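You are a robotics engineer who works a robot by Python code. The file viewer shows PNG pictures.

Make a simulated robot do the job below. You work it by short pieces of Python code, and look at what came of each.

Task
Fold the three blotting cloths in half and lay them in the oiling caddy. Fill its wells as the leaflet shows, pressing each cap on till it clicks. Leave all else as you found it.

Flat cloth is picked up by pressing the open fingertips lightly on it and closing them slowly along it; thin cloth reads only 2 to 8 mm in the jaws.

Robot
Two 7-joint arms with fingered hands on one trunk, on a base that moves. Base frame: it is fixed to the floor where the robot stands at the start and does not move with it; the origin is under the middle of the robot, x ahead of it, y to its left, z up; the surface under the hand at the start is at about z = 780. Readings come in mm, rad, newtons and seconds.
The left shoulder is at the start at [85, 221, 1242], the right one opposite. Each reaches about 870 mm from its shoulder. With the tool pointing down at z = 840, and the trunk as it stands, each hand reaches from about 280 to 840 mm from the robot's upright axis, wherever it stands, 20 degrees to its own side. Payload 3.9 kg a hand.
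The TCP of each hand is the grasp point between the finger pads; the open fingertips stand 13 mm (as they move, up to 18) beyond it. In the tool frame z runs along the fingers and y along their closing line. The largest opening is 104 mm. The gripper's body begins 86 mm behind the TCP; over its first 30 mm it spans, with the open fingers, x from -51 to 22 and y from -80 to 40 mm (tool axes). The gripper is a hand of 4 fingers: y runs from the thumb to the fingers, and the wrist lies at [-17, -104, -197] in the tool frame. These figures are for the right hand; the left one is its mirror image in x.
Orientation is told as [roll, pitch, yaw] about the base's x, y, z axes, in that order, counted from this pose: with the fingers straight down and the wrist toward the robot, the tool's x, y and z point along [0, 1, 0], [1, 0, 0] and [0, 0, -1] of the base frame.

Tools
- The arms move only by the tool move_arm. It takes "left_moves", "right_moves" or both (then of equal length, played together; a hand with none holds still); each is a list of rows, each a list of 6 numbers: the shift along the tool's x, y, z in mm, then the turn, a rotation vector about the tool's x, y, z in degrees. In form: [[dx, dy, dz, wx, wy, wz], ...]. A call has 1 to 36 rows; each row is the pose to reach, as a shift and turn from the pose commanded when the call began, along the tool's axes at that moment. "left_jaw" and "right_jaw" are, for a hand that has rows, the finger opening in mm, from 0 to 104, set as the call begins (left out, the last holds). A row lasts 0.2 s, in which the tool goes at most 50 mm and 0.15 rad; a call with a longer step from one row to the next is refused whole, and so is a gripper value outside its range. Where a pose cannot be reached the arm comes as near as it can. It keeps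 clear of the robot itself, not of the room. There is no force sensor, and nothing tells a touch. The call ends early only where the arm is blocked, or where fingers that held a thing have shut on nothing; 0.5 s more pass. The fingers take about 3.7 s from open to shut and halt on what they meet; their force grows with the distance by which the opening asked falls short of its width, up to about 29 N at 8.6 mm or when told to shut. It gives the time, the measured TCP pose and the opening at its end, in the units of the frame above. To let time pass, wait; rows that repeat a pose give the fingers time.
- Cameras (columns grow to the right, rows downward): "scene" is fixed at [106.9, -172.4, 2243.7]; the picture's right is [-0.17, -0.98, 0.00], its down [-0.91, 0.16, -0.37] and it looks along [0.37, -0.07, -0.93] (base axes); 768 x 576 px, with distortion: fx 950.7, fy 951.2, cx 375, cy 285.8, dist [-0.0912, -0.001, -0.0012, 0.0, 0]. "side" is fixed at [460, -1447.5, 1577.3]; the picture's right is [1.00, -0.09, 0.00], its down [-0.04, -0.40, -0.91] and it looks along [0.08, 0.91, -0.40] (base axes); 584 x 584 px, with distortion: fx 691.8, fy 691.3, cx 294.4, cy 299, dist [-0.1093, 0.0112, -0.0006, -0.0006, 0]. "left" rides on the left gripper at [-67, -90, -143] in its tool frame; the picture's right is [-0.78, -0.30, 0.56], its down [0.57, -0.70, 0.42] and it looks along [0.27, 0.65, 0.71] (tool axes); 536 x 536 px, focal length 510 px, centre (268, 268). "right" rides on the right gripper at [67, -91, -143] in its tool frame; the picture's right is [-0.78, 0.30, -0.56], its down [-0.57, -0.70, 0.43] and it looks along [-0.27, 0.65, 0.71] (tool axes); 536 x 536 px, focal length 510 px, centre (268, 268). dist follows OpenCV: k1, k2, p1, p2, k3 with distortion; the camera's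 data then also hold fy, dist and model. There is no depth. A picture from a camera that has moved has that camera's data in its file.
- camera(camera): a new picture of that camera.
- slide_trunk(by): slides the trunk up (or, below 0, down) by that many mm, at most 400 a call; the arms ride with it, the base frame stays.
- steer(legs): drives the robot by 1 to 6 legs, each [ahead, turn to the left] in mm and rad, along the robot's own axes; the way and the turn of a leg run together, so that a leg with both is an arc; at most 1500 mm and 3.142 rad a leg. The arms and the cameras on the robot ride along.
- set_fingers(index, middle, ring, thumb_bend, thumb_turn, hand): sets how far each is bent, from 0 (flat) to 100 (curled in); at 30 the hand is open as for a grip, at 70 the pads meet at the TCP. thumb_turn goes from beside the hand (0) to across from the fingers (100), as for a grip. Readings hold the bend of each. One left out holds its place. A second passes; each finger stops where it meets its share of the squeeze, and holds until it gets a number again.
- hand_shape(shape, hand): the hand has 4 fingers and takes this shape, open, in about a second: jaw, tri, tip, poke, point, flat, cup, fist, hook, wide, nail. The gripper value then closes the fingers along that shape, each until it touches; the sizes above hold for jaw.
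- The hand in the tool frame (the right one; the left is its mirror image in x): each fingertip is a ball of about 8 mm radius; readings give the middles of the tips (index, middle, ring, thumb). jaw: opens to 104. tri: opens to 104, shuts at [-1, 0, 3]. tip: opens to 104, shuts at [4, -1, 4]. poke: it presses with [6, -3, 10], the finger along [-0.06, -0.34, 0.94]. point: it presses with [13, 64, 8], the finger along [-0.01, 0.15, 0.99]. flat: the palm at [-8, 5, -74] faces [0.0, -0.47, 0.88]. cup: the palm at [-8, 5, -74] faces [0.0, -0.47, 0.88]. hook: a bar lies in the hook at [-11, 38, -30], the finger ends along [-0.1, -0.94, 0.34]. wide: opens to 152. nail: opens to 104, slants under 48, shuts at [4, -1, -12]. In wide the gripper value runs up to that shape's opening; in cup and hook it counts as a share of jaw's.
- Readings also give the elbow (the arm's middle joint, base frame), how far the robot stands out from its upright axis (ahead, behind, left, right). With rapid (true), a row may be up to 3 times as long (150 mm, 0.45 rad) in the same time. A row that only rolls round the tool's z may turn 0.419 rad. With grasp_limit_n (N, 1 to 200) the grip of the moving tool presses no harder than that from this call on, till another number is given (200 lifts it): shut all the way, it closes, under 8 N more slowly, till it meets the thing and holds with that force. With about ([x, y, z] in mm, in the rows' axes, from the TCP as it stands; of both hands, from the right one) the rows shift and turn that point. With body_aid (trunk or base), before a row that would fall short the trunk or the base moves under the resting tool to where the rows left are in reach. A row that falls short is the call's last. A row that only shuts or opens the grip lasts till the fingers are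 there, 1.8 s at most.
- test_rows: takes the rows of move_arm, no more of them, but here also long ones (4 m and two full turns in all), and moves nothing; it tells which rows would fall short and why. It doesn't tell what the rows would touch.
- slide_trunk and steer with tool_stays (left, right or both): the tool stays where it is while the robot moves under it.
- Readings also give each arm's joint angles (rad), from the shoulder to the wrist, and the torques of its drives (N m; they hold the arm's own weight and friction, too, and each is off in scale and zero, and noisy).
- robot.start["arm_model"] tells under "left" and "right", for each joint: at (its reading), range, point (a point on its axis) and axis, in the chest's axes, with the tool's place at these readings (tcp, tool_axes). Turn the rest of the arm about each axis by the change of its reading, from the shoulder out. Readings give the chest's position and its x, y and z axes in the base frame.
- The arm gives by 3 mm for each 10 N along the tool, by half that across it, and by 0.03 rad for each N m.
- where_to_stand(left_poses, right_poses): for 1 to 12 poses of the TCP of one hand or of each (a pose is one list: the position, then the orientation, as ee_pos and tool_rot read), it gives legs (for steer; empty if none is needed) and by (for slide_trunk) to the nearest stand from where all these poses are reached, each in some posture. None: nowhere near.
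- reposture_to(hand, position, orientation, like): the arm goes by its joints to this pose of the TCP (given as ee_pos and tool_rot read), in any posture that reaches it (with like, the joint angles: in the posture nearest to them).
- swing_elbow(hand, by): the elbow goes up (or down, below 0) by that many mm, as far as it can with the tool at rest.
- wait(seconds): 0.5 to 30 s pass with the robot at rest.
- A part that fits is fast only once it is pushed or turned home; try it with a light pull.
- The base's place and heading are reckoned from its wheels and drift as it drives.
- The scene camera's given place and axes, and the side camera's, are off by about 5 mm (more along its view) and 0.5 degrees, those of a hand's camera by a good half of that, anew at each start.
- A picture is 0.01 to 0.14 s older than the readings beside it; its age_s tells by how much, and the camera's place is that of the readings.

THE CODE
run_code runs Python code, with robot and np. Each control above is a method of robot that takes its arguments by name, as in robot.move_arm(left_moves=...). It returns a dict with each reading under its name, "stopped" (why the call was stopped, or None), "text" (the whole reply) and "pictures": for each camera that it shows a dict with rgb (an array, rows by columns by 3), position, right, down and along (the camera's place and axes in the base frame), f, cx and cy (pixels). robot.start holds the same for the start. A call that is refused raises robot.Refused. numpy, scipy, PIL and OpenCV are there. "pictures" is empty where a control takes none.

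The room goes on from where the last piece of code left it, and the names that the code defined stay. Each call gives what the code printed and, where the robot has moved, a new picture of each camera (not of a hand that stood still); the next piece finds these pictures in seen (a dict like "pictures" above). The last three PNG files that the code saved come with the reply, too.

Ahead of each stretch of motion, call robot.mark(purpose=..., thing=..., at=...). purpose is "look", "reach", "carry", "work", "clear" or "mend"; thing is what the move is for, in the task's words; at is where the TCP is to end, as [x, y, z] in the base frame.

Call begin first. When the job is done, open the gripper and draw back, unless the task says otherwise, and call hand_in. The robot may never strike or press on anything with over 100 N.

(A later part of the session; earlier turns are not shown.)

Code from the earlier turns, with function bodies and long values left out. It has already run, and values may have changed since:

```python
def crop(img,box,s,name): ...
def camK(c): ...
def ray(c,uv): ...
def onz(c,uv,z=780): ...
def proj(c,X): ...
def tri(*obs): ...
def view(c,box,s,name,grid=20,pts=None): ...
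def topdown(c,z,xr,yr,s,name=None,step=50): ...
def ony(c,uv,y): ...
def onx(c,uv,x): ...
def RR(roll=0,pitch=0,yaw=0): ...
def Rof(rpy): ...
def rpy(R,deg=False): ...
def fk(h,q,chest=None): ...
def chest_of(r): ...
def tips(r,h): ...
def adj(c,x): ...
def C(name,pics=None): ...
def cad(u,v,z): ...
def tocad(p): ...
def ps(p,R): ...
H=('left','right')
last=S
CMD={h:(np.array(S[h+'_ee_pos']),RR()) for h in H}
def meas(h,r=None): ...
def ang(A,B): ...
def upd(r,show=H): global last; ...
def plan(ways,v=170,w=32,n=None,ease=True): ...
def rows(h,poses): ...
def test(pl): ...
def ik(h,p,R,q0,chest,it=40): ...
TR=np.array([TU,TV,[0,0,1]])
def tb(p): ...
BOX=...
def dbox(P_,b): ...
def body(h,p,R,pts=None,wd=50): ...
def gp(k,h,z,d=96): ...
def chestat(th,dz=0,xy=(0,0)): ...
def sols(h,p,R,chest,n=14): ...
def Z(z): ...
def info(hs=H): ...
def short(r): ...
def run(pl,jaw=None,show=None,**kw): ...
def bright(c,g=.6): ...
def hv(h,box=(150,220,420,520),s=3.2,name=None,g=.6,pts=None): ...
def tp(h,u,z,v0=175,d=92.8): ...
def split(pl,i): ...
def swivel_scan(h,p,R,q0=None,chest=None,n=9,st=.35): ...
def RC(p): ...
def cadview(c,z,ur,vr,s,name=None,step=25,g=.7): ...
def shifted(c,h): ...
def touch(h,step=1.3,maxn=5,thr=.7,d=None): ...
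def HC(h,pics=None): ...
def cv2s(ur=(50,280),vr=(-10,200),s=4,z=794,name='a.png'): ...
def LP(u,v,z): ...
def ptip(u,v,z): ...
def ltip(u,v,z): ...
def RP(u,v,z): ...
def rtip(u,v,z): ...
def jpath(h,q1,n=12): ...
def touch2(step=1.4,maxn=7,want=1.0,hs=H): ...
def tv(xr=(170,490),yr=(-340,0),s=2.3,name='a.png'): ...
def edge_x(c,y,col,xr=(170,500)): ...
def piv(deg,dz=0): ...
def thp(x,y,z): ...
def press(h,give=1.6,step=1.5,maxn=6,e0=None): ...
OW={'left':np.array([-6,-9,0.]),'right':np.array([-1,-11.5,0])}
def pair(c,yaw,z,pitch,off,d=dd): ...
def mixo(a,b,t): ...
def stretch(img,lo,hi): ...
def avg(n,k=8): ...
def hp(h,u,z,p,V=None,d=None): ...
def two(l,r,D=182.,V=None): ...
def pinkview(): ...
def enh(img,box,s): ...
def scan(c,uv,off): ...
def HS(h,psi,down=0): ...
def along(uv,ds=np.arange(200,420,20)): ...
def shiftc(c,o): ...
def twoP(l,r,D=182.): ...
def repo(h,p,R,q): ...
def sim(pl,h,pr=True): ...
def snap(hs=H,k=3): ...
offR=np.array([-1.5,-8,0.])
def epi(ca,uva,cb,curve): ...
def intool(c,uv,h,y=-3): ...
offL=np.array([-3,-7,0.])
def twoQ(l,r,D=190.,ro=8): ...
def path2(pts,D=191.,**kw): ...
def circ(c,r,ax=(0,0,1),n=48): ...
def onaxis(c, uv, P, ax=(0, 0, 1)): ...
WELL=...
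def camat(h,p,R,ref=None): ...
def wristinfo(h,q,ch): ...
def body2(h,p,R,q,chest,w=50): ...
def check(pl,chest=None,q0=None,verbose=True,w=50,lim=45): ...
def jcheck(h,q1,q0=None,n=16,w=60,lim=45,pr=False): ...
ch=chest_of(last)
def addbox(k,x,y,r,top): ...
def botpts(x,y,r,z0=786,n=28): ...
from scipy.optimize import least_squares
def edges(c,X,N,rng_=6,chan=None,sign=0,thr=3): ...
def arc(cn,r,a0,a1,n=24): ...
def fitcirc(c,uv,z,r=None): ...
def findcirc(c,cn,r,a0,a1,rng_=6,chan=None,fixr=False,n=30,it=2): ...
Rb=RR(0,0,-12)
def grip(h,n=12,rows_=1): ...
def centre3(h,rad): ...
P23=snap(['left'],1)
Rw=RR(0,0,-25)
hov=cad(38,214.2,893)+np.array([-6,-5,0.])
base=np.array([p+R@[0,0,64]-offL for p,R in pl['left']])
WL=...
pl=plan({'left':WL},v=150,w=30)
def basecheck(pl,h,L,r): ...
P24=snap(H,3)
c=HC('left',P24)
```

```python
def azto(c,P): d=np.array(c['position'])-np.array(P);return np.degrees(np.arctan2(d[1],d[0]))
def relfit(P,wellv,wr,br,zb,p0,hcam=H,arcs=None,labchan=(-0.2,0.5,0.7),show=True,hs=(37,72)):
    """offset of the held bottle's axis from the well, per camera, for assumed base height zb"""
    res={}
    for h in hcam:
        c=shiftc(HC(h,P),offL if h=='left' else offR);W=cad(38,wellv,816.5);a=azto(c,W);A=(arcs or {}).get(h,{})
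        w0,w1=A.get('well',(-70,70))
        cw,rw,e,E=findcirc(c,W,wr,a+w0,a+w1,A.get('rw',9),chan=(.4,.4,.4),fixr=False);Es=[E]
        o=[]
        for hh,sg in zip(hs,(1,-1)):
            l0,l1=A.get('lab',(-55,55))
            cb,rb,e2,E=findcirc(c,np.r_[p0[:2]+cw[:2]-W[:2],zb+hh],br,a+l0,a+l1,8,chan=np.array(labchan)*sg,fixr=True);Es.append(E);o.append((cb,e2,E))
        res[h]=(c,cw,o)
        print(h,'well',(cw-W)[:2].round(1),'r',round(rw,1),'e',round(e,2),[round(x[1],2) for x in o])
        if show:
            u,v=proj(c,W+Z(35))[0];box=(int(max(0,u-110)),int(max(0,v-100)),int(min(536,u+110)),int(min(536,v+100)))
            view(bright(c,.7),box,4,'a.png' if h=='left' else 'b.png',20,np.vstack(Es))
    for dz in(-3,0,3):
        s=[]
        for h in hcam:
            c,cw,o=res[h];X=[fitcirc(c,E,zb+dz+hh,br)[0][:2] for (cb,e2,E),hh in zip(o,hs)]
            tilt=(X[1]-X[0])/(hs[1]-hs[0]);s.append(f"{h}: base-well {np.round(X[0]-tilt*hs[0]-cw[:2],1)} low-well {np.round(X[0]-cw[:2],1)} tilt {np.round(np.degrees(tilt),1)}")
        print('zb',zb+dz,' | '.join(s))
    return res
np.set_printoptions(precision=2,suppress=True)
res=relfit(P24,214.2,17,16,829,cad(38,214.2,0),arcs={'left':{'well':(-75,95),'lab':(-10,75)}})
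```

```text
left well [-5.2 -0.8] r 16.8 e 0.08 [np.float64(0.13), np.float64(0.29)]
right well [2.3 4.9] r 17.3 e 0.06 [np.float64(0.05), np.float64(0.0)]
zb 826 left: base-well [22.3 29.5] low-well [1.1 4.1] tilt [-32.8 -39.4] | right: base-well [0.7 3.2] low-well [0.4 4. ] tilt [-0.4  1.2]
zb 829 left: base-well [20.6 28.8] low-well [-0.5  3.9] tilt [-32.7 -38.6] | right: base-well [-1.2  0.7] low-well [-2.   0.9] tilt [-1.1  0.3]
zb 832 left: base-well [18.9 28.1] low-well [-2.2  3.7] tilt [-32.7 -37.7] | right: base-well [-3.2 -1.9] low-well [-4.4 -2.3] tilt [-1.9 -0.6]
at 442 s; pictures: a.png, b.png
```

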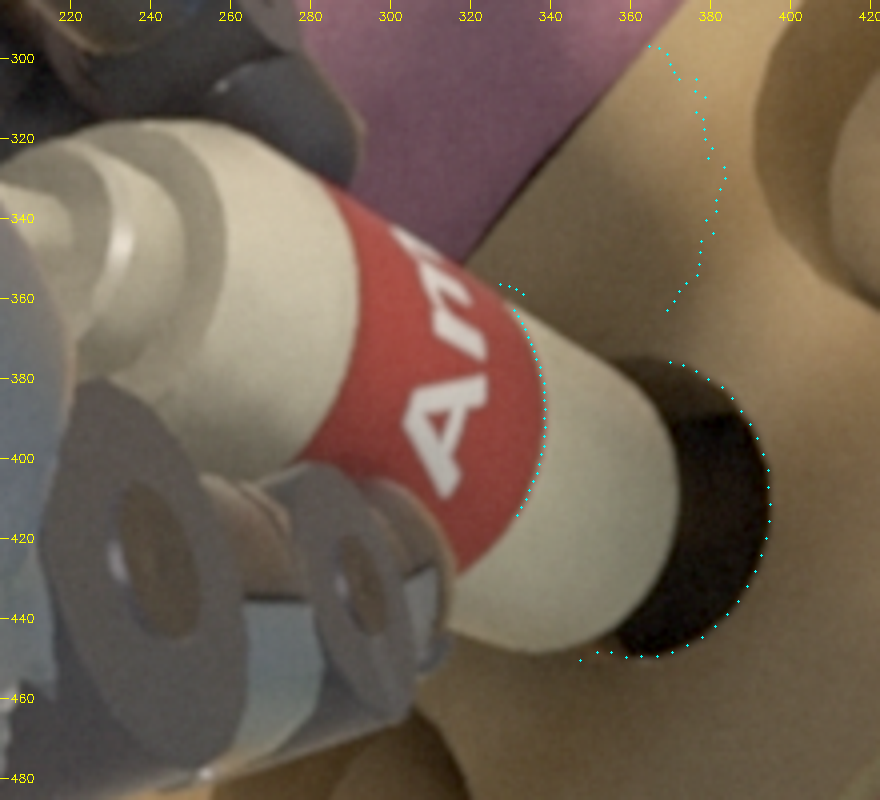

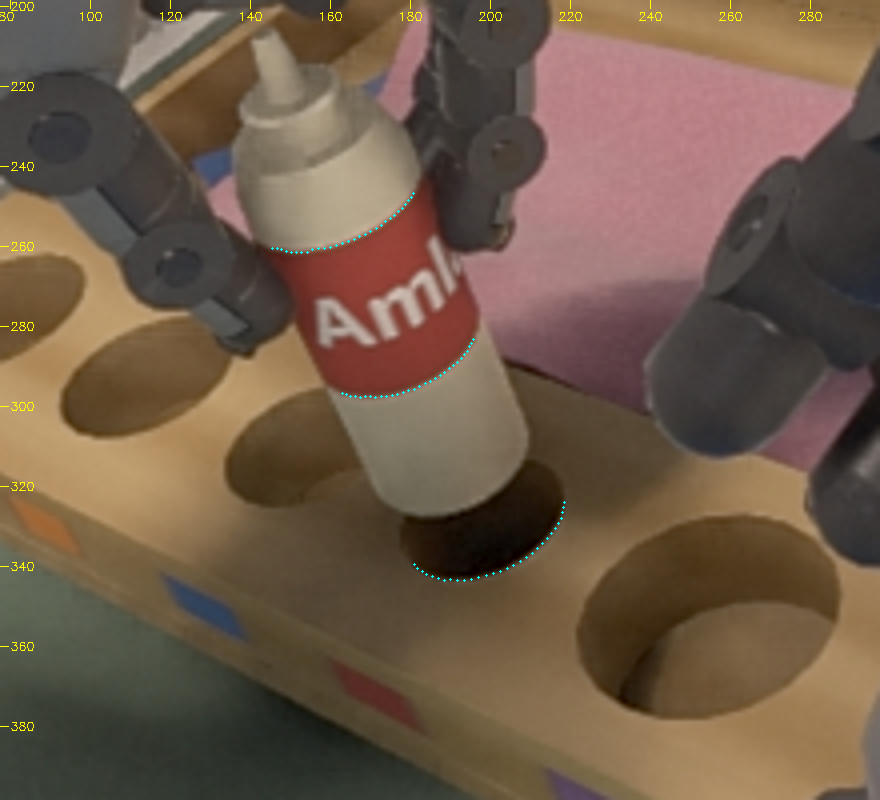

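```python
def alignwell(c,W,wr,a0,a1,rng_=10,chan=(.4,.4,.4)):
    a=azto(c,W);cw,rw,e,E=findcirc(c,W,wr,a+a0,a+a1,rng_,chan=chan,fixr=True,it=3)
    return shiftc(c,cw-W),cw-W,e,E
def ringpts(par,hh,r,a0,a1,n):
    ax=np.array([par[3],par[4],1.]);ax/=np.linalg.norm(ax);e1=np.array([1,0,0.])-ax*ax[0];e1/=np.linalg.norm(e1);e2=np.cross(ax,e1)
    t=np.radians(np.linspace(a0,a1,n));return np.array(par[:3])+ax*hh+r*(np.outer(np.cos(t),e1)+np.outer(np.sin(t),e2))
def cylfit(cams,par,feats,rngs=(10,5,2.5),prior=None):
    """feats: list of (camname,h,r,a0,a1,chan); angles relative to direction toward the camera"""
    par=np.array(par,float);p0=par.copy();prior=np.array(prior or [20,20,20,.3,.3])
    for rg in rngs:
        obs=[]
        for nm,hh,r,a0,a1,chan in feats:
            c=cams[nm];a=azto(c,par[:3]);X=ringpts(par,hh,r,a+a0,a+a1,20);E=edges(c,X,ringpts(par,hh,r+1,a+a0,a+a1,20),rg,chan)
            uv=proj(c,X);t=np.gradient(uv,axis=0);t/=np.linalg.norm(t,axis=1)[:,None];nn=np.c_[t[:,1],-t[:,0]]
            obs.append((nm,hh,r,a+a0,a+a1,E[:,:2],nn,np.clip(E[:,2]/np.median(E[:,2]),0,1)))
        def f(x): return np.r_[np.concatenate([((proj(cams[nm],ringpts(x,hh,r,b0,b1,20))-E)*nn).sum(1)*w for nm,hh,r,b0,b1,E,nn,w in obs]),(x-p0)/prior]
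        o=least_squares(f,par,loss='cauchy',f_scale=max(.4,rg/5),x_scale=[1,1,1,.02,.02]);par=o.x
    rs=f(par)[:-5].reshape(-1,20)
    return par,np.median(np.abs(rs),1).round(2),{nm:np.vstack([ob[5] for ob in obs if ob[0]==nm]) for nm in cams}
LCH={'red':(-0.2,0.5,0.5),'orange':(-0.1,0.3,0.7),'green':(0.6,0.1,0.4),'blue':(0.6,0.4,-0.1)}
def hoverfit(P,name,holder='left',L=64,wa={'left':(-60,90),'right':(-70,70)},la={'left':(-45,50),'right':(-55,55)},hs=H):
    v,wr=WELL[name];br=wr-1;W=cad(38,v,816.5);cams={};EW={}
    for h in hs:
        c=HC(h,P);c=shiftc(c,OW[h]);cams[h],d,e,EW[h]=alignwell(c,W,wr,*wa[h]);OW[h]=OW[h]+d;print(h,'told-world',OW[h].round(1),'e',round(e,2))
    p,R=meas(holder);b=p+R@[0,0,L]-OW[holder];ch_=np.array(LCH[name])
    feats=[(h,hh,br,*la[h],ch_*sg) for h in hs for hh,sg in((37,1),(72,-1))]
    par,res,E=cylfit(cams,np.r_[b,0,0],feats)
    print('base-well',(par[:3]-W).round(1),'tilt deg',np.degrees(par[3:]).round(1),'res',res,'base in tool',(R.T@(par[:3]+OW[holder]-p)).round(1))
    for h,fn in zip(hs,('a.png','b.png')):
        u,vv=proj(cams[h],W+Z(40))[0];box=(int(max(0,u-110)),int(max(0,vv-100)),int(min(536,u+110)),int(min(536,vv+100)))
        view(bright(cams[h],.7),box,4,fn,20,np.vstack([E[h],EW[h],proj(cams[h],ringpts(par,1,br-.5,0,360,30))]))
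    return par,W
OW={'left':np.array([-8.2,-7.8,0]),'right':offR+np.array([2.3,4.9,0])}
par,W=hoverfit(P24,'red')
```

```text
left told-world [-8.1 -7.6  0. ] e 0.1
right told-world [ 0.6 -3.4  0. ] e 0.07
base-well [1.3 4.  9.8] tilt deg [-0.9  0.2] res [0.09 0.16 0.26 0.22] base in tool [ 1.9 -0.9 66.7]
at 442 s; pictures: a.png, b.png
```

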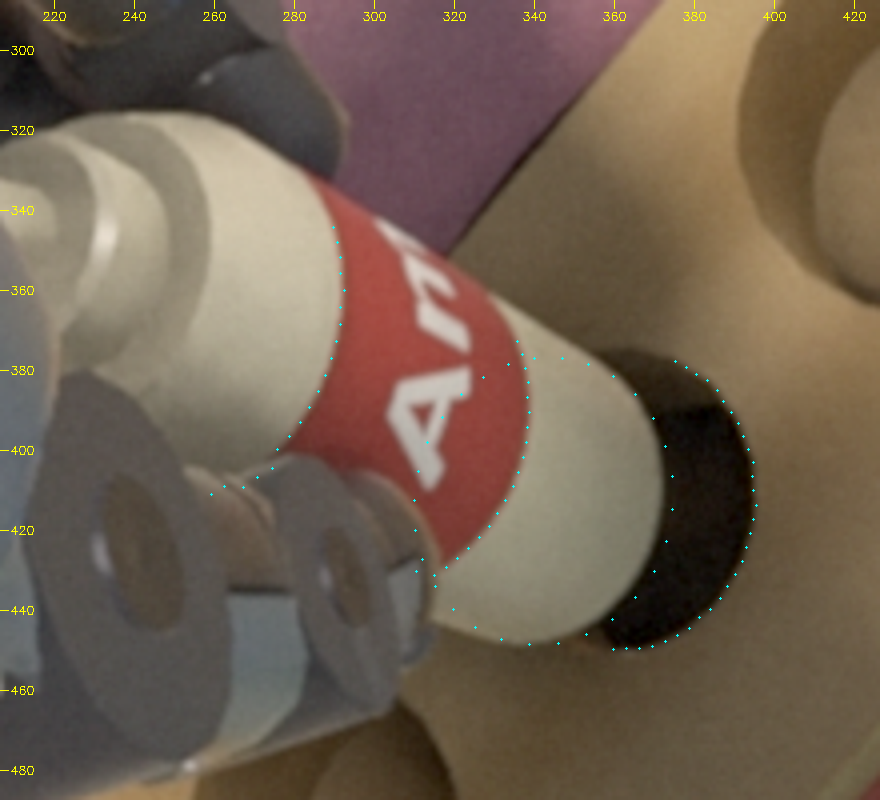

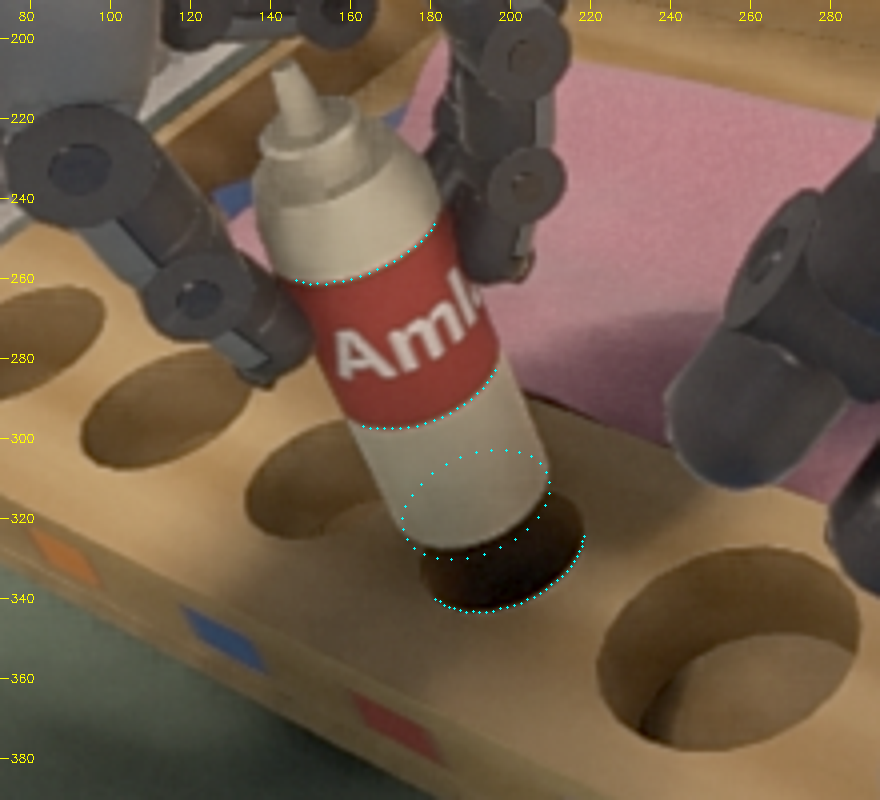

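```python
d=W-par[:3];d[2]=0
p0=CMD['left'][0]+d
pl=plan({'left':[(p0-Z(5),Rw),(p0-Z(14),Rw),(p0-Z(33),Rw)]},v=30)
run(pl);info(['left'])
P25=snap(H,1)
view(bright(P25['left'],.7),(200,260,536,536),3,'a.png',20)
view(bright(P25['right'],.7),(80,180,300,400),4,'b.png',20)
```

```text
t=443.6 left [ 500.8 -341.8  859.9] [ -0.11   0.11 -25.1 ] w 22.6 err [-0.64 -0.31 -0.1 ] 0.19 elb [338.8, 53.0, 1121.1]
left [[-7.4, 19.2, 4.0], [10.2, 18.2, 4.4], [29.7, -5.6, -63.7], [-0.3, -21.7, 2.9]] [61.0, 62.0, 100.0, 60.0, 100.0] tq [15.77, -3.04, 5.11, 4.32, -1.3, 0.28, -0.06]
at 444 s; pictures: scene, left, side, a.png, b.png
```

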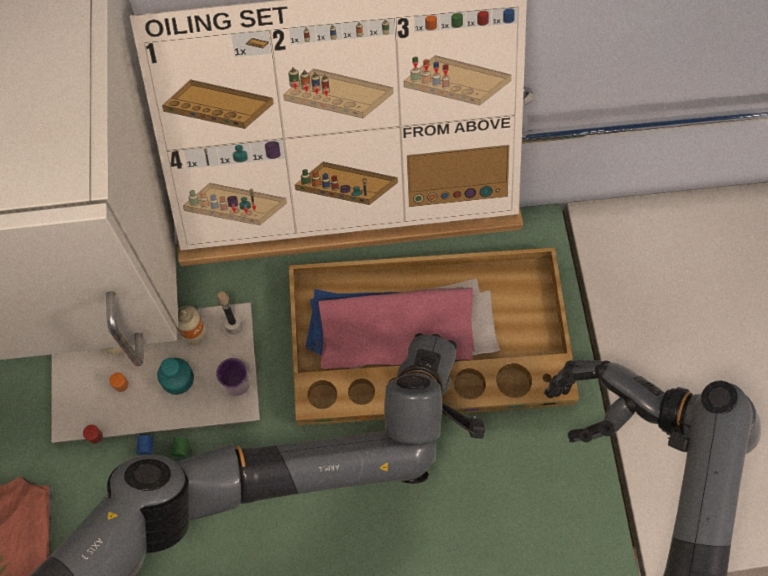

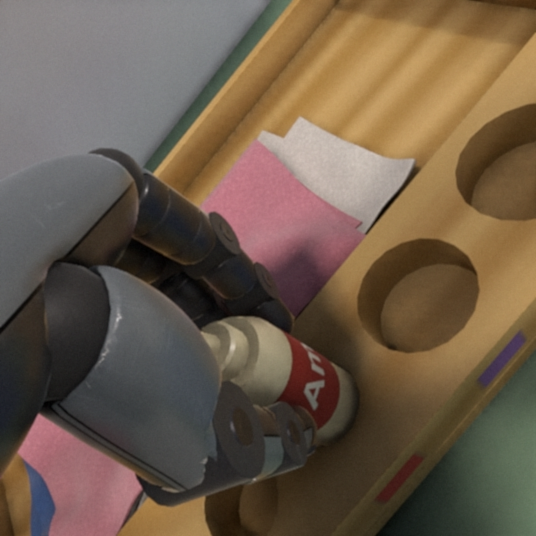

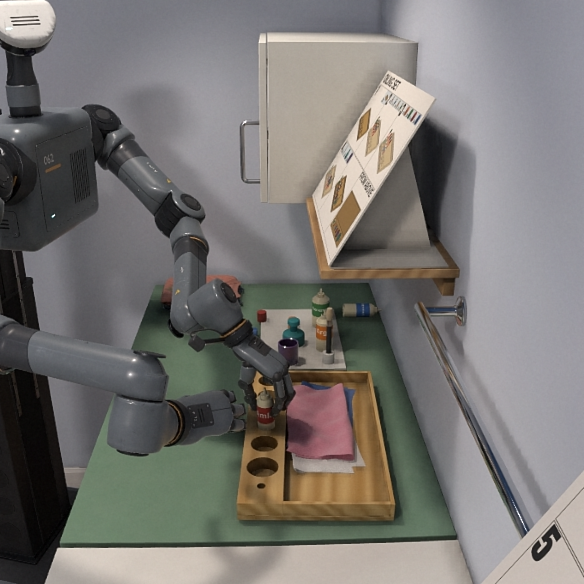

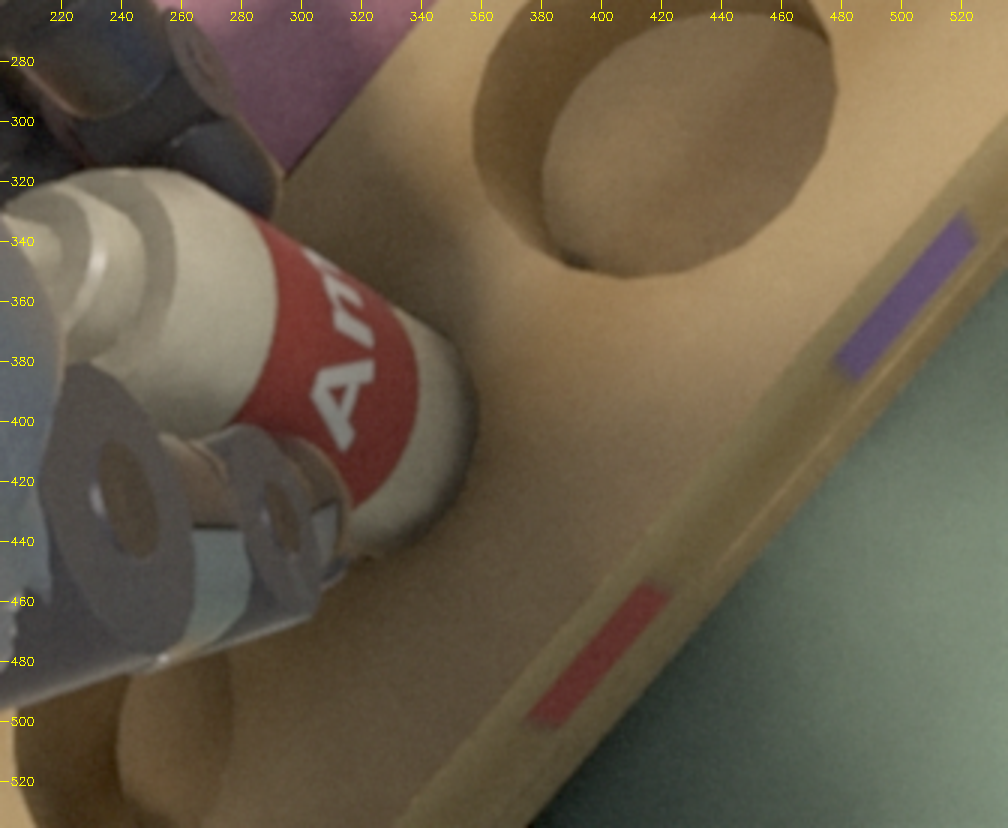

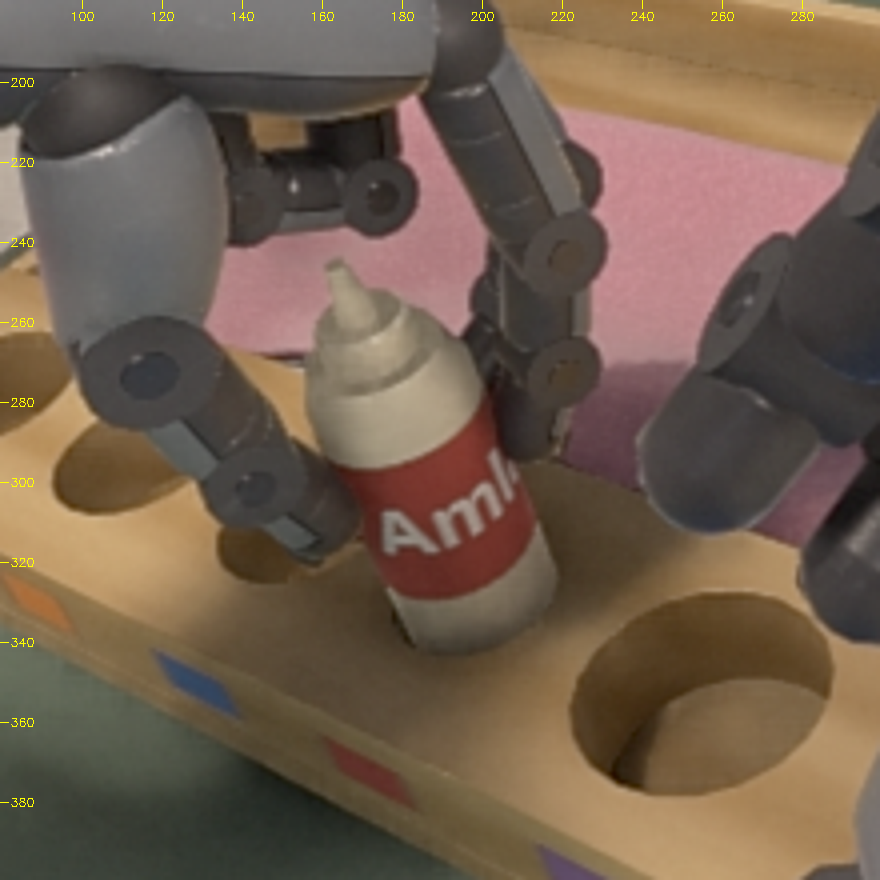

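```python
robot.mark(purpose='work',thing='red bottle',at=[float(x) for x in CMD['left'][0]-Z(6)])
pl=plan({'left':[(CMD['left'][0]-Z(6.5),Rw)]},v=15,ease=False)
run(pl);info(['left'])
P26=snap(H,1)
par2,W=hoverfit(P26,'red',wa={'left':(-40,40),'right':(-50,50)})
```

```text
t=444.5 left [ 501.2 -342.2  853.6] [ -0.11   0.11 -25.1 ] w 22.6 err [-0.24 -0.71  0.1 ] 0.19 elb [337.0, 51.2, 1120.0]
left [[-7.4, 19.2, 4.0], [10.2, 18.2, 4.4], [29.8, -3.8, -64.5], [-0.7, -22.3, 2.7]] [61.0, 62.0, 100.0, 60.0, 100.0] tq [15.31, -3.71, 5.81, 5.12, -1.22, 0.17, 0.01]
left told-world [-3.8 -7.3  0. ] e 0.04
right told-world [8.2 4.4 0. ] e 0.03
base-well [ -2.4  -2.  -36.9] tilt deg [1.7 1.9] res [0.14 0.23 0.48 0.4 ] base in tool [ 1.1  1.2 74. ]
at 444 s; pictures: scene, left, side, a.png, b.png
```

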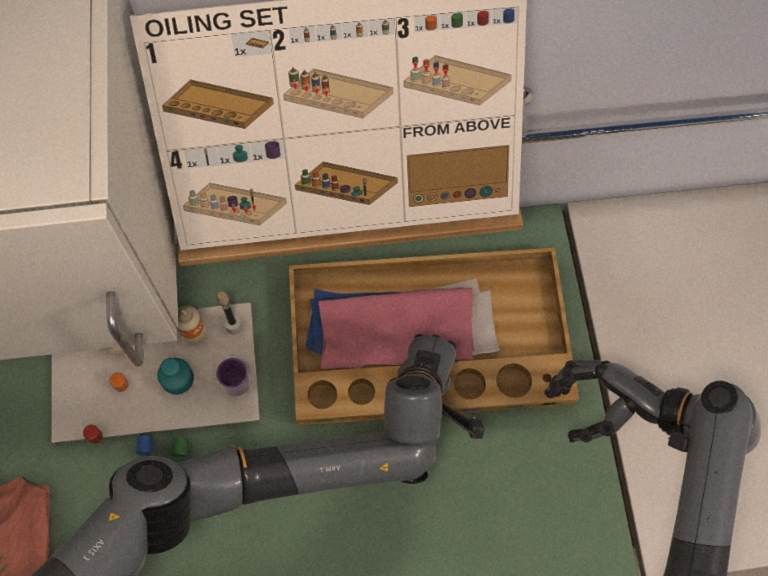

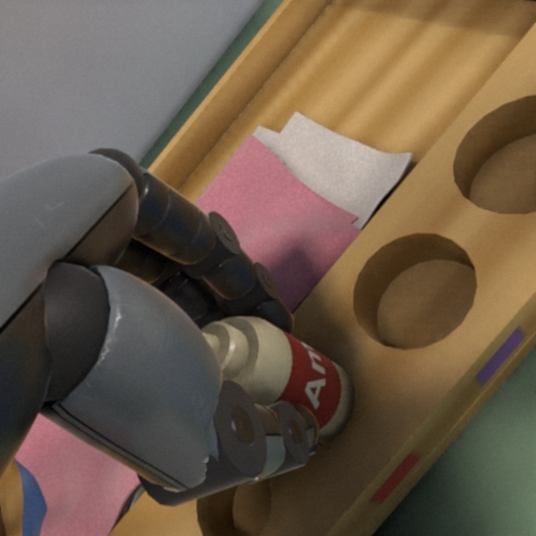

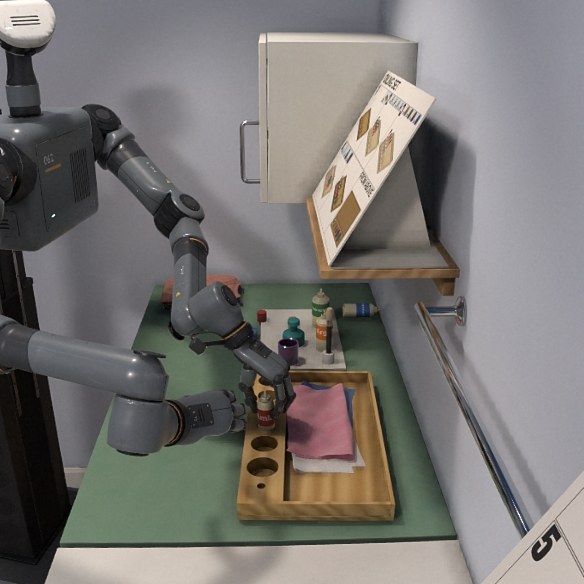

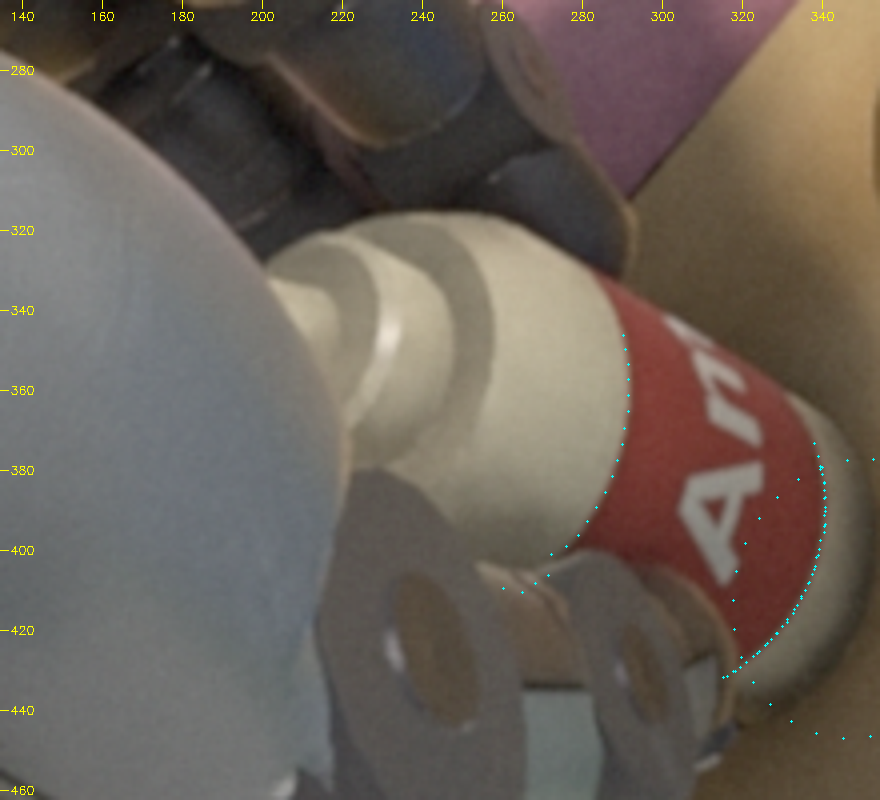

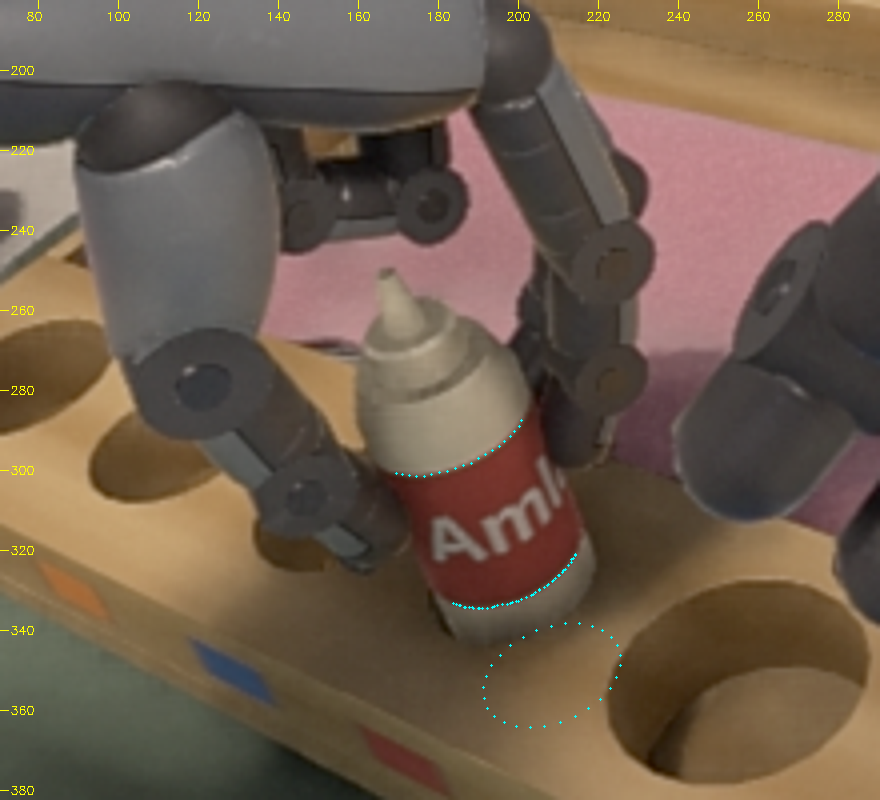

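```python
OW={'left':np.array([-8.1,-7.6,0]),'right':np.array([0.6,-3.4,0])}
for h in H:
    c=shiftc(HC(h,P26),OW[h]);W=cad(38,273,816.5)
    cw,rw,e,E=findcirc(c,W,25,0,350,7,chan=(.4,.4,.4),n=50);a=azto(c,W)
    print(h,'rim',(cw-W).round(1),round(rw,2),round(e,2))
    best=[]
    for z in np.arange(780,800,1.):
        X=arc(np.r_[cw[:2],z],rw,a+130,a+230,20);Ee=edges(c,X,arc(np.r_[cw[:2],z],rw+1,a+130,a+230,20),4,chan=(-.4,-.4,-.4));best.append((round(abs(np.median(Ee[:,3])),2),z,round(np.median(Ee[:,2]),1)))
    print(sorted([b for b in best if b[2]>2])[:3])
```

```text
left rim [-3.6  0.8  0. ] 24.36 0.11
[(np.float64(0.5), np.float64(791.0), np.float64(12.0)), (np.float64(0.62), np.float64(792.0), np.float64(11.9)), (np.float64(1.75), np.float64(790.0), np.float64(12.0))]
right rim [-0.5 -0.8  0. ] 25.19 0.04
[(np.float64(0.0), np.float64(791.0), np.float64(13.4)), (np.float64(0.5), np.float64(783.0), np.float64(2.4)), (np.float64(0.62), np.float64(784.0), np.float64(2.6))]
at 444 s; pictures: none, as the robot has not moved
```

```python
c=shiftc(HC('left',P24),OW['left']);W=cad(38,160.9,816.5);a=azto(c,W);best=[]
cw,rw,e,E=findcirc(c,W,19,a-60,a+20,7,chan=(.4,.4,.4),n=30,fixr=True)
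for z in np.arange(780,800,1.):
    Ee=edges(c,arc(np.r_[cw[:2],z],19,a+150,a+210,20),arc(np.r_[cw[:2],z],20,a+150,a+210,20),4,chan=(-.4,-.4,-.4));best.append((round(abs(np.median(Ee[:,3])),2),z,round(np.median(Ee[:,2]),1)))
print((cw-W).round(1),sorted([b for b in best if b[2]>2])[:3])
print(press('left',give=1.5,step=2.5,maxn=3,e0=0))
```

```text
[ 0.1 -0.9  0. ] [(np.float64(0.5), np.float64(789.0), np.float64(6.9)), (np.float64(0.5), np.float64(790.0), np.float64(6.9)), (np.float64(1.5), np.float64(788.0), np.float64(6.8))]
left [ 501.3 -342.4  853.1] 2.1 [13.39, -3.66, 4.55, 3.82, -0.74, 0.17, -0.09]
True
at 445 s; pictures: scene, side
```

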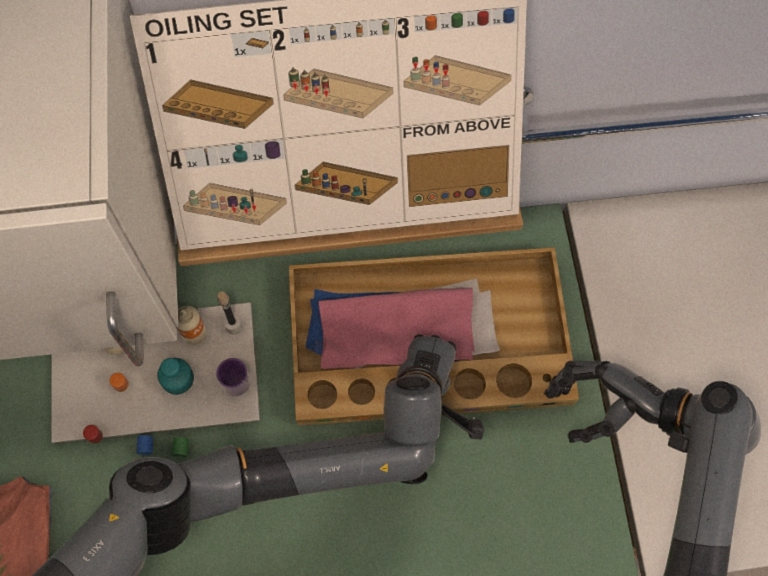

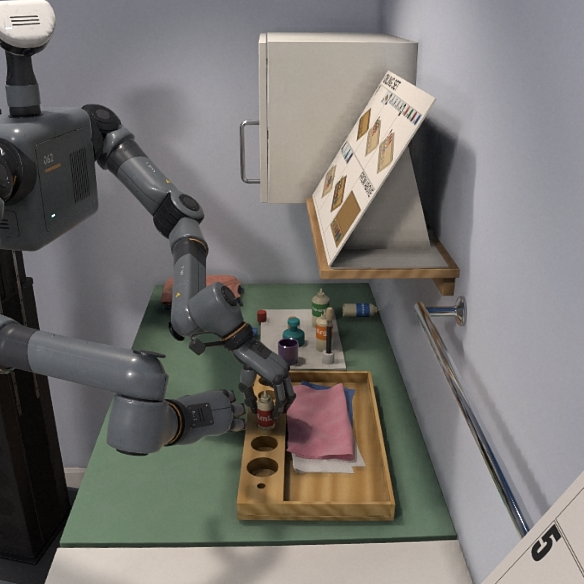

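```python
robot.mark(purpose='clear',thing='red bottle',at=[505,-325,945])
p0=CMD['left'][0]
pl={'left':[(p0+Z(dz),Rw) for dz in(1.5,2.5,3,6,14)]}
CMDs=CMD['left'];CMD['left']=pl['left'][-1]
pl2=plan({'left':[(p0+[0,0,62],Rw),(p0+[4,22,95],RR(0,-6,-23))]},v=130,ease=False);CMD['left']=CMDs
pl={'left':pl['left']+pl2['left']}
check(pl)
run(pl,jaw=58)
w=cad(38,214.2,0);addbox('w_red',w[0],w[1],14,880);addbox('wn_red',w[0],w[1],5,897)
pre2=(np.array([645,21,918.]),RR(0,-14,-12))
q1=ik('left',*pre2,[0.1,0.35,-0.4,1.8,0.0,-1.0,0.7],ch,80)[0]
jcheck('left',q1,w=58)
```

```text
left N 9 ikerr 0.1 jm 0.37 q [0.98, 0.14, -1.28, 1.4, 0.22, -1.33, 1.4] elb [ 367.   92. 1129.] ezmax 1132 {'caddy': (23, 0, 9)}
arm-arm (99, 0)
t=447.3 left [ 505.2 -318.8  945.9] [  0.   -6.3 -22.8] w 57.7 err [-0.24  0.69 -0.1 ] 0.36 elb [368.0, 92.2, 1129.0]
left q1 [0.13, 0.38, -0.41, 1.8, -0.13, -1.02, 0.7] elb [ 223.  264. 1017.] arm-arm 159 {'cabinet': (22, 12, 16), 'brush': (-9, 13, 10), 'b_orange': (39, 15, 10), 'n_orange': (21, 15, 10)}
[[505.0, -319.0, 947.0], [523.0, -293.0, 945.0], [555.0, -247.0, 942.0], [592.0, -178.0, 935.0], [624.0, -87.0, 925.0], [645.0, 22.0, 917.0]]
at 447 s; pictures: scene, left, side
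```

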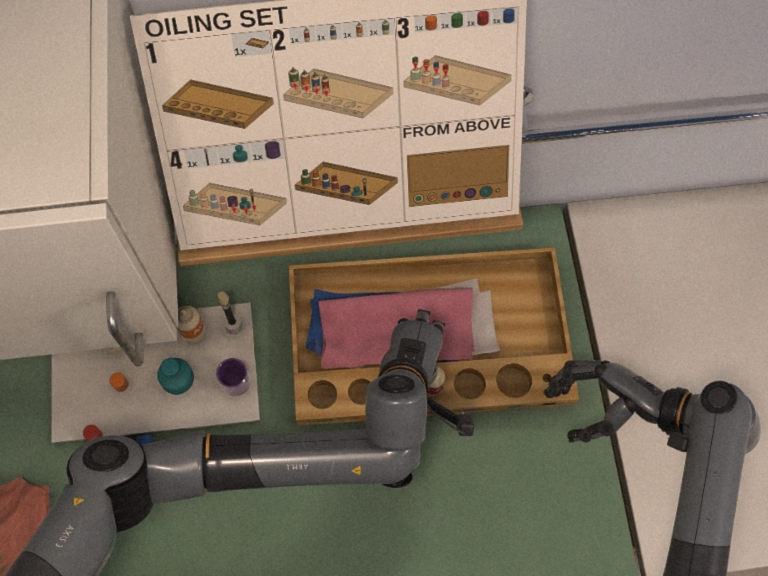

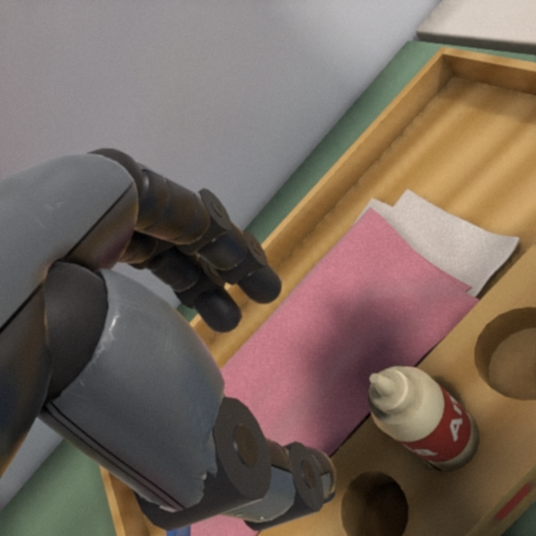

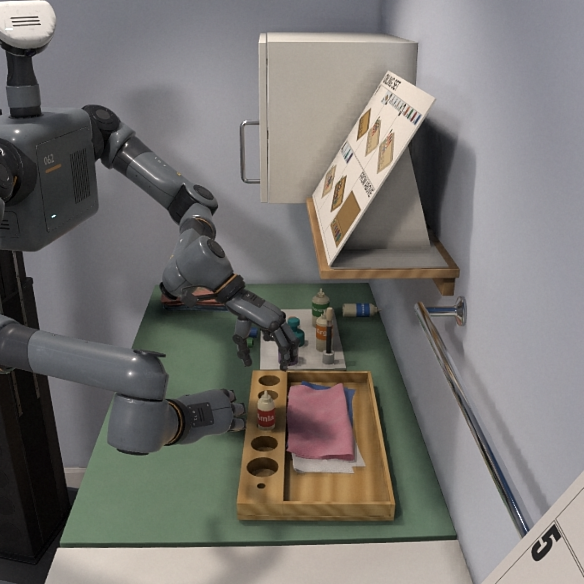

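```python
pre2=(np.array([592,20,932.]),RR(0,-20,-12))
q1=ik('left',*pre2,[0.0,0.35,-0.45,2.0,0.0,-1.0,0.7],ch,80)[0]
jcheck('left',q1,w=58)
g=np.array([664.5,21.2,850.])
CMDs=CMD['left'];CMD['left']=pre2
pl=plan({'left':[((645,21,918),RR(0,-13,-12)),(g+[-3,0,44],RR(0,-3,-12)),(g+Z(15),Rb),(g,Rb)]},v=110,w=25);CMD['left']=CMDs
check(pl,q0={'left':q1},w=58);
```

```text
left q1 [-0.06, 0.35, -0.45, 1.99, -0.33, -0.97, 0.76] elb [ 164.  276. 1008.] arm-arm 159 {'brush': (25, 13, 10), 'wn_red': (43, 2, 9)}
[[505.0, -319.0, 947.0], [506.0, -297.0, 943.0], [526.0, -254.0, 942.0], [555.0, -185.0, 938.0], [581.0, -91.0, 932.0], [592.0, 21.0, 931.0]]
left N 9 ikerr 0.3 jm 0.55 q [0.3, 0.35, -0.41, 1.51, 0.08, -1.09, 0.61] elb [ 267.  237. 1029.] ezmax 1030 {'cabinet': (29, 3, 16), 'brush': (28, 8, 6), 'teal': (13, 7, 11), 'b_orange': (1, 8, 15), 'n_orange': (12, 7, 15), 'cup': (38, 8, 11), 'tealb': (19, 8, 11)}
arm-arm (329, 0)
at 447 s; pictures: none, as the robot has not moved
```

```python
robot.mark(purpose='reach',thing='orange bottle',at=[float(x) for x in g])
repo('left',*pre2,q1)
run(pl,jaw=58)
def standfit(name,guess,h='left',la=(-45,50),z0=786,fn='a.png',P=None):
    c=HC(h,P or {h:robot.camera(camera=h)['pictures'][h]});br=WELL[name][1]-1;ch_=np.array(LCH[name])
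    par,res,E=cylfit({h:c},[guess[0],guess[1],z0,0,0],[(h,hh,br,*la,ch_*sg) for hh,sg in((37,1),(72,-1))],prior=[20,20,.05,.0005,.0005])
    p,R=meas(h);print(name,par[:3].round(1),res,'in tool',(R.T@(par[:3]-p)).round(1))
    u,v=proj(c,par[:3]+Z(55))[0];view(bright(c,.7),(int(max(0,u-130)),int(max(0,v-120)),int(min(536,u+130)),int(min(536,v+120))),3.5,fn,20,E[h])
    return par[:3],res
b,res=standfit('orange',g)
if np.linalg.norm((b-meas('left')[0])[:2])<3.5 and res.max()<1:
    grip('left',12);print(centre3('left',20))
```

```text
t=449.7 left [592.1  20.  931.9] [ -0.17 -19.88 -11.8 ] w 57.7 err [ 0.1  0.  -0.1] 0.24 elb [161.0, 268.9, 1007.1]
[-0.068, 0.328, -0.435, 1.983, -0.333, -0.963, 0.735]
t=451.8 left [664.5  21.4 849.8] [  0.     0.29 -12.2 ] w 57.7 err [ 0.   0.2 -0.2] 0.35 elb [264.0, 231.2, 1028.1]
orange [663.5  19.3 786. ] [0.2 0.2] in tool [-2.2 -0.2 63.8]
t=453.7 left [664.5  21.2 850. ] [  0.     0.29 -12.2 ] w 30.4 err [0. 0. 0.] 0.35 elb [264.0, 231.2, 1028.1]
left [[-9.8, 23.4, 3.6], [11.3, 21.9, 3.6], [29.9, -6.9, -58.7], [-0.5, -27.5, 2.8]] [58.0, 60.0, 98.0, 57.0, 100.0] tq [13.28, 1.3, 3.0, 8.17, -1.11, 0.61, -0.11]
[-1.  -1.3 26.2]
at 454 s; pictures: scene, left, side, a.png
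```

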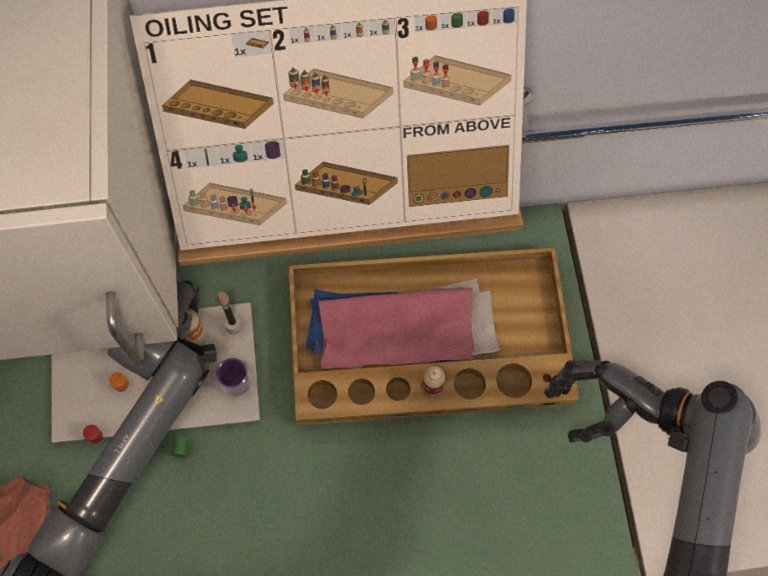

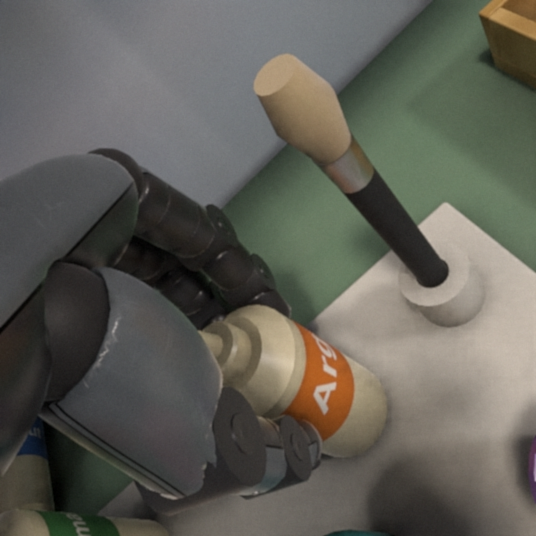

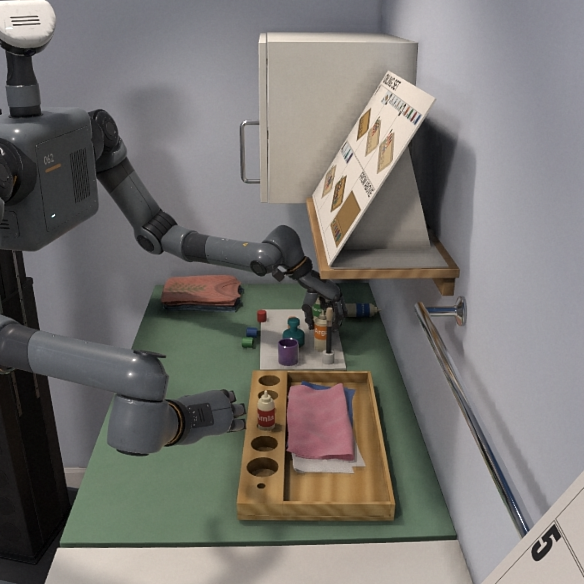

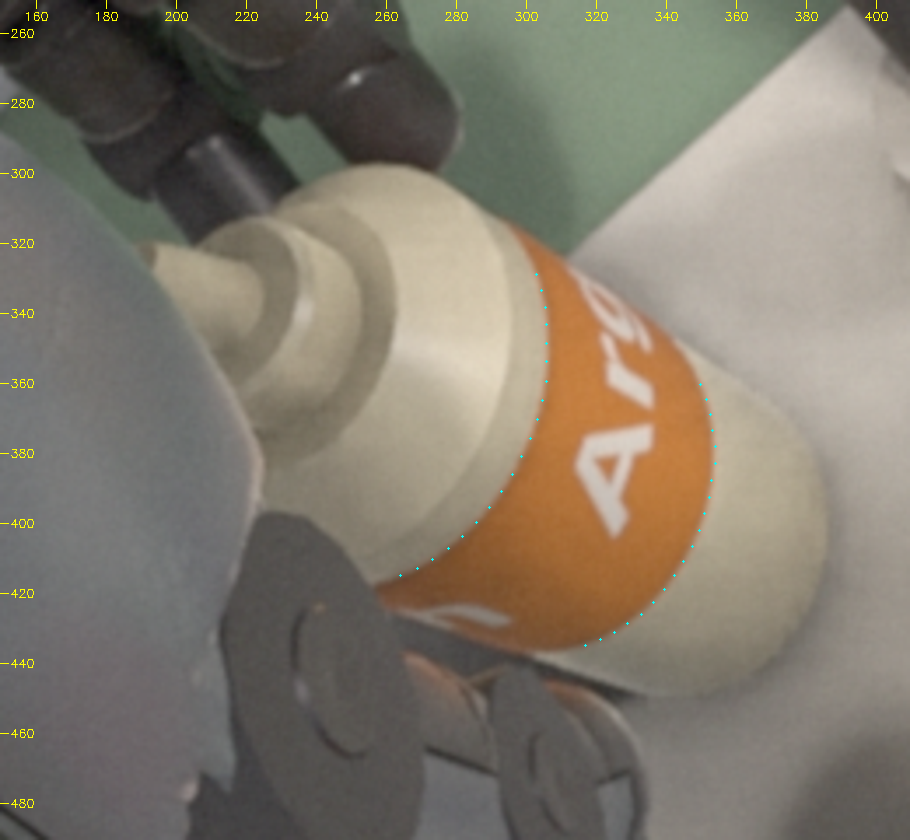

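```python
PB={'left':seen['left']}
for k in('b_orange','n_orange'): BOX.pop(k)
hov=cad(38,103.6,892)+np.array([-7,-9,0.])
WL=[(CMD['left'][0]+Z(22),Rb),((648,22,908),RR(0,-10,-12)),((598,14,934),RR(0,-17,-14)),((550,-55,930),RR(0,-11,-18)),((520,-175,912),RR(0,-2,-23)),(hov,Rw)]
pl=plan({'left':WL},v=150,w=30)
check(pl,w=34);basecheck(pl,'left',64,20)
robot.mark(purpose='carry',thing='orange bottle',at=[float(x) for x in hov-Z(39)])
run(pl);print(last['left_joint angles'])
P27=snap(H,2)
par,W=hoverfit(P27,'orange',L=66)
```

```text
left N 16 ikerr 0.2 jm 0.33 q [0.37, -0.07, -0.74, 1.48, -0.22, -1.28, 0.75] elb [ 236.  112. 1025.] ezmax 1029 {'cabinet': (30, 3, 16), 'brush': (29, 0, 6), 'teal': (25, 0, 11), 'tealb': (33, 0, 11)}
arm-arm (212, 15)
load {'table': 3, 'caddy': 8, 'brush': 33, 'teal': 13, 'cup': 25, 'tealb': 21}
t=457.5 left [ 511.4 -232.   891.9] [ -0.29   0.23 -24.92] w 29.4 err [-0.69 -0.66 -0.1 ] 0.37 elb [308.1, 154.0, 1052.9]
[0.578, 0.194, -0.998, 1.543, 0.042, -1.306, 1.049]
left told-world [-6.  -8.8  0. ] e 0.32
right told-world [ 0.6 -3.3  0. ] e 0.07
base-well [-4.9 -1.6  7.5] tilt deg [1.7 1.3] res [0.1  0.18 0.27 0.25] base in tool [-1.7 -2.3 68. ]
at 457 s; pictures: scene, left, side, a.png, b.png
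```

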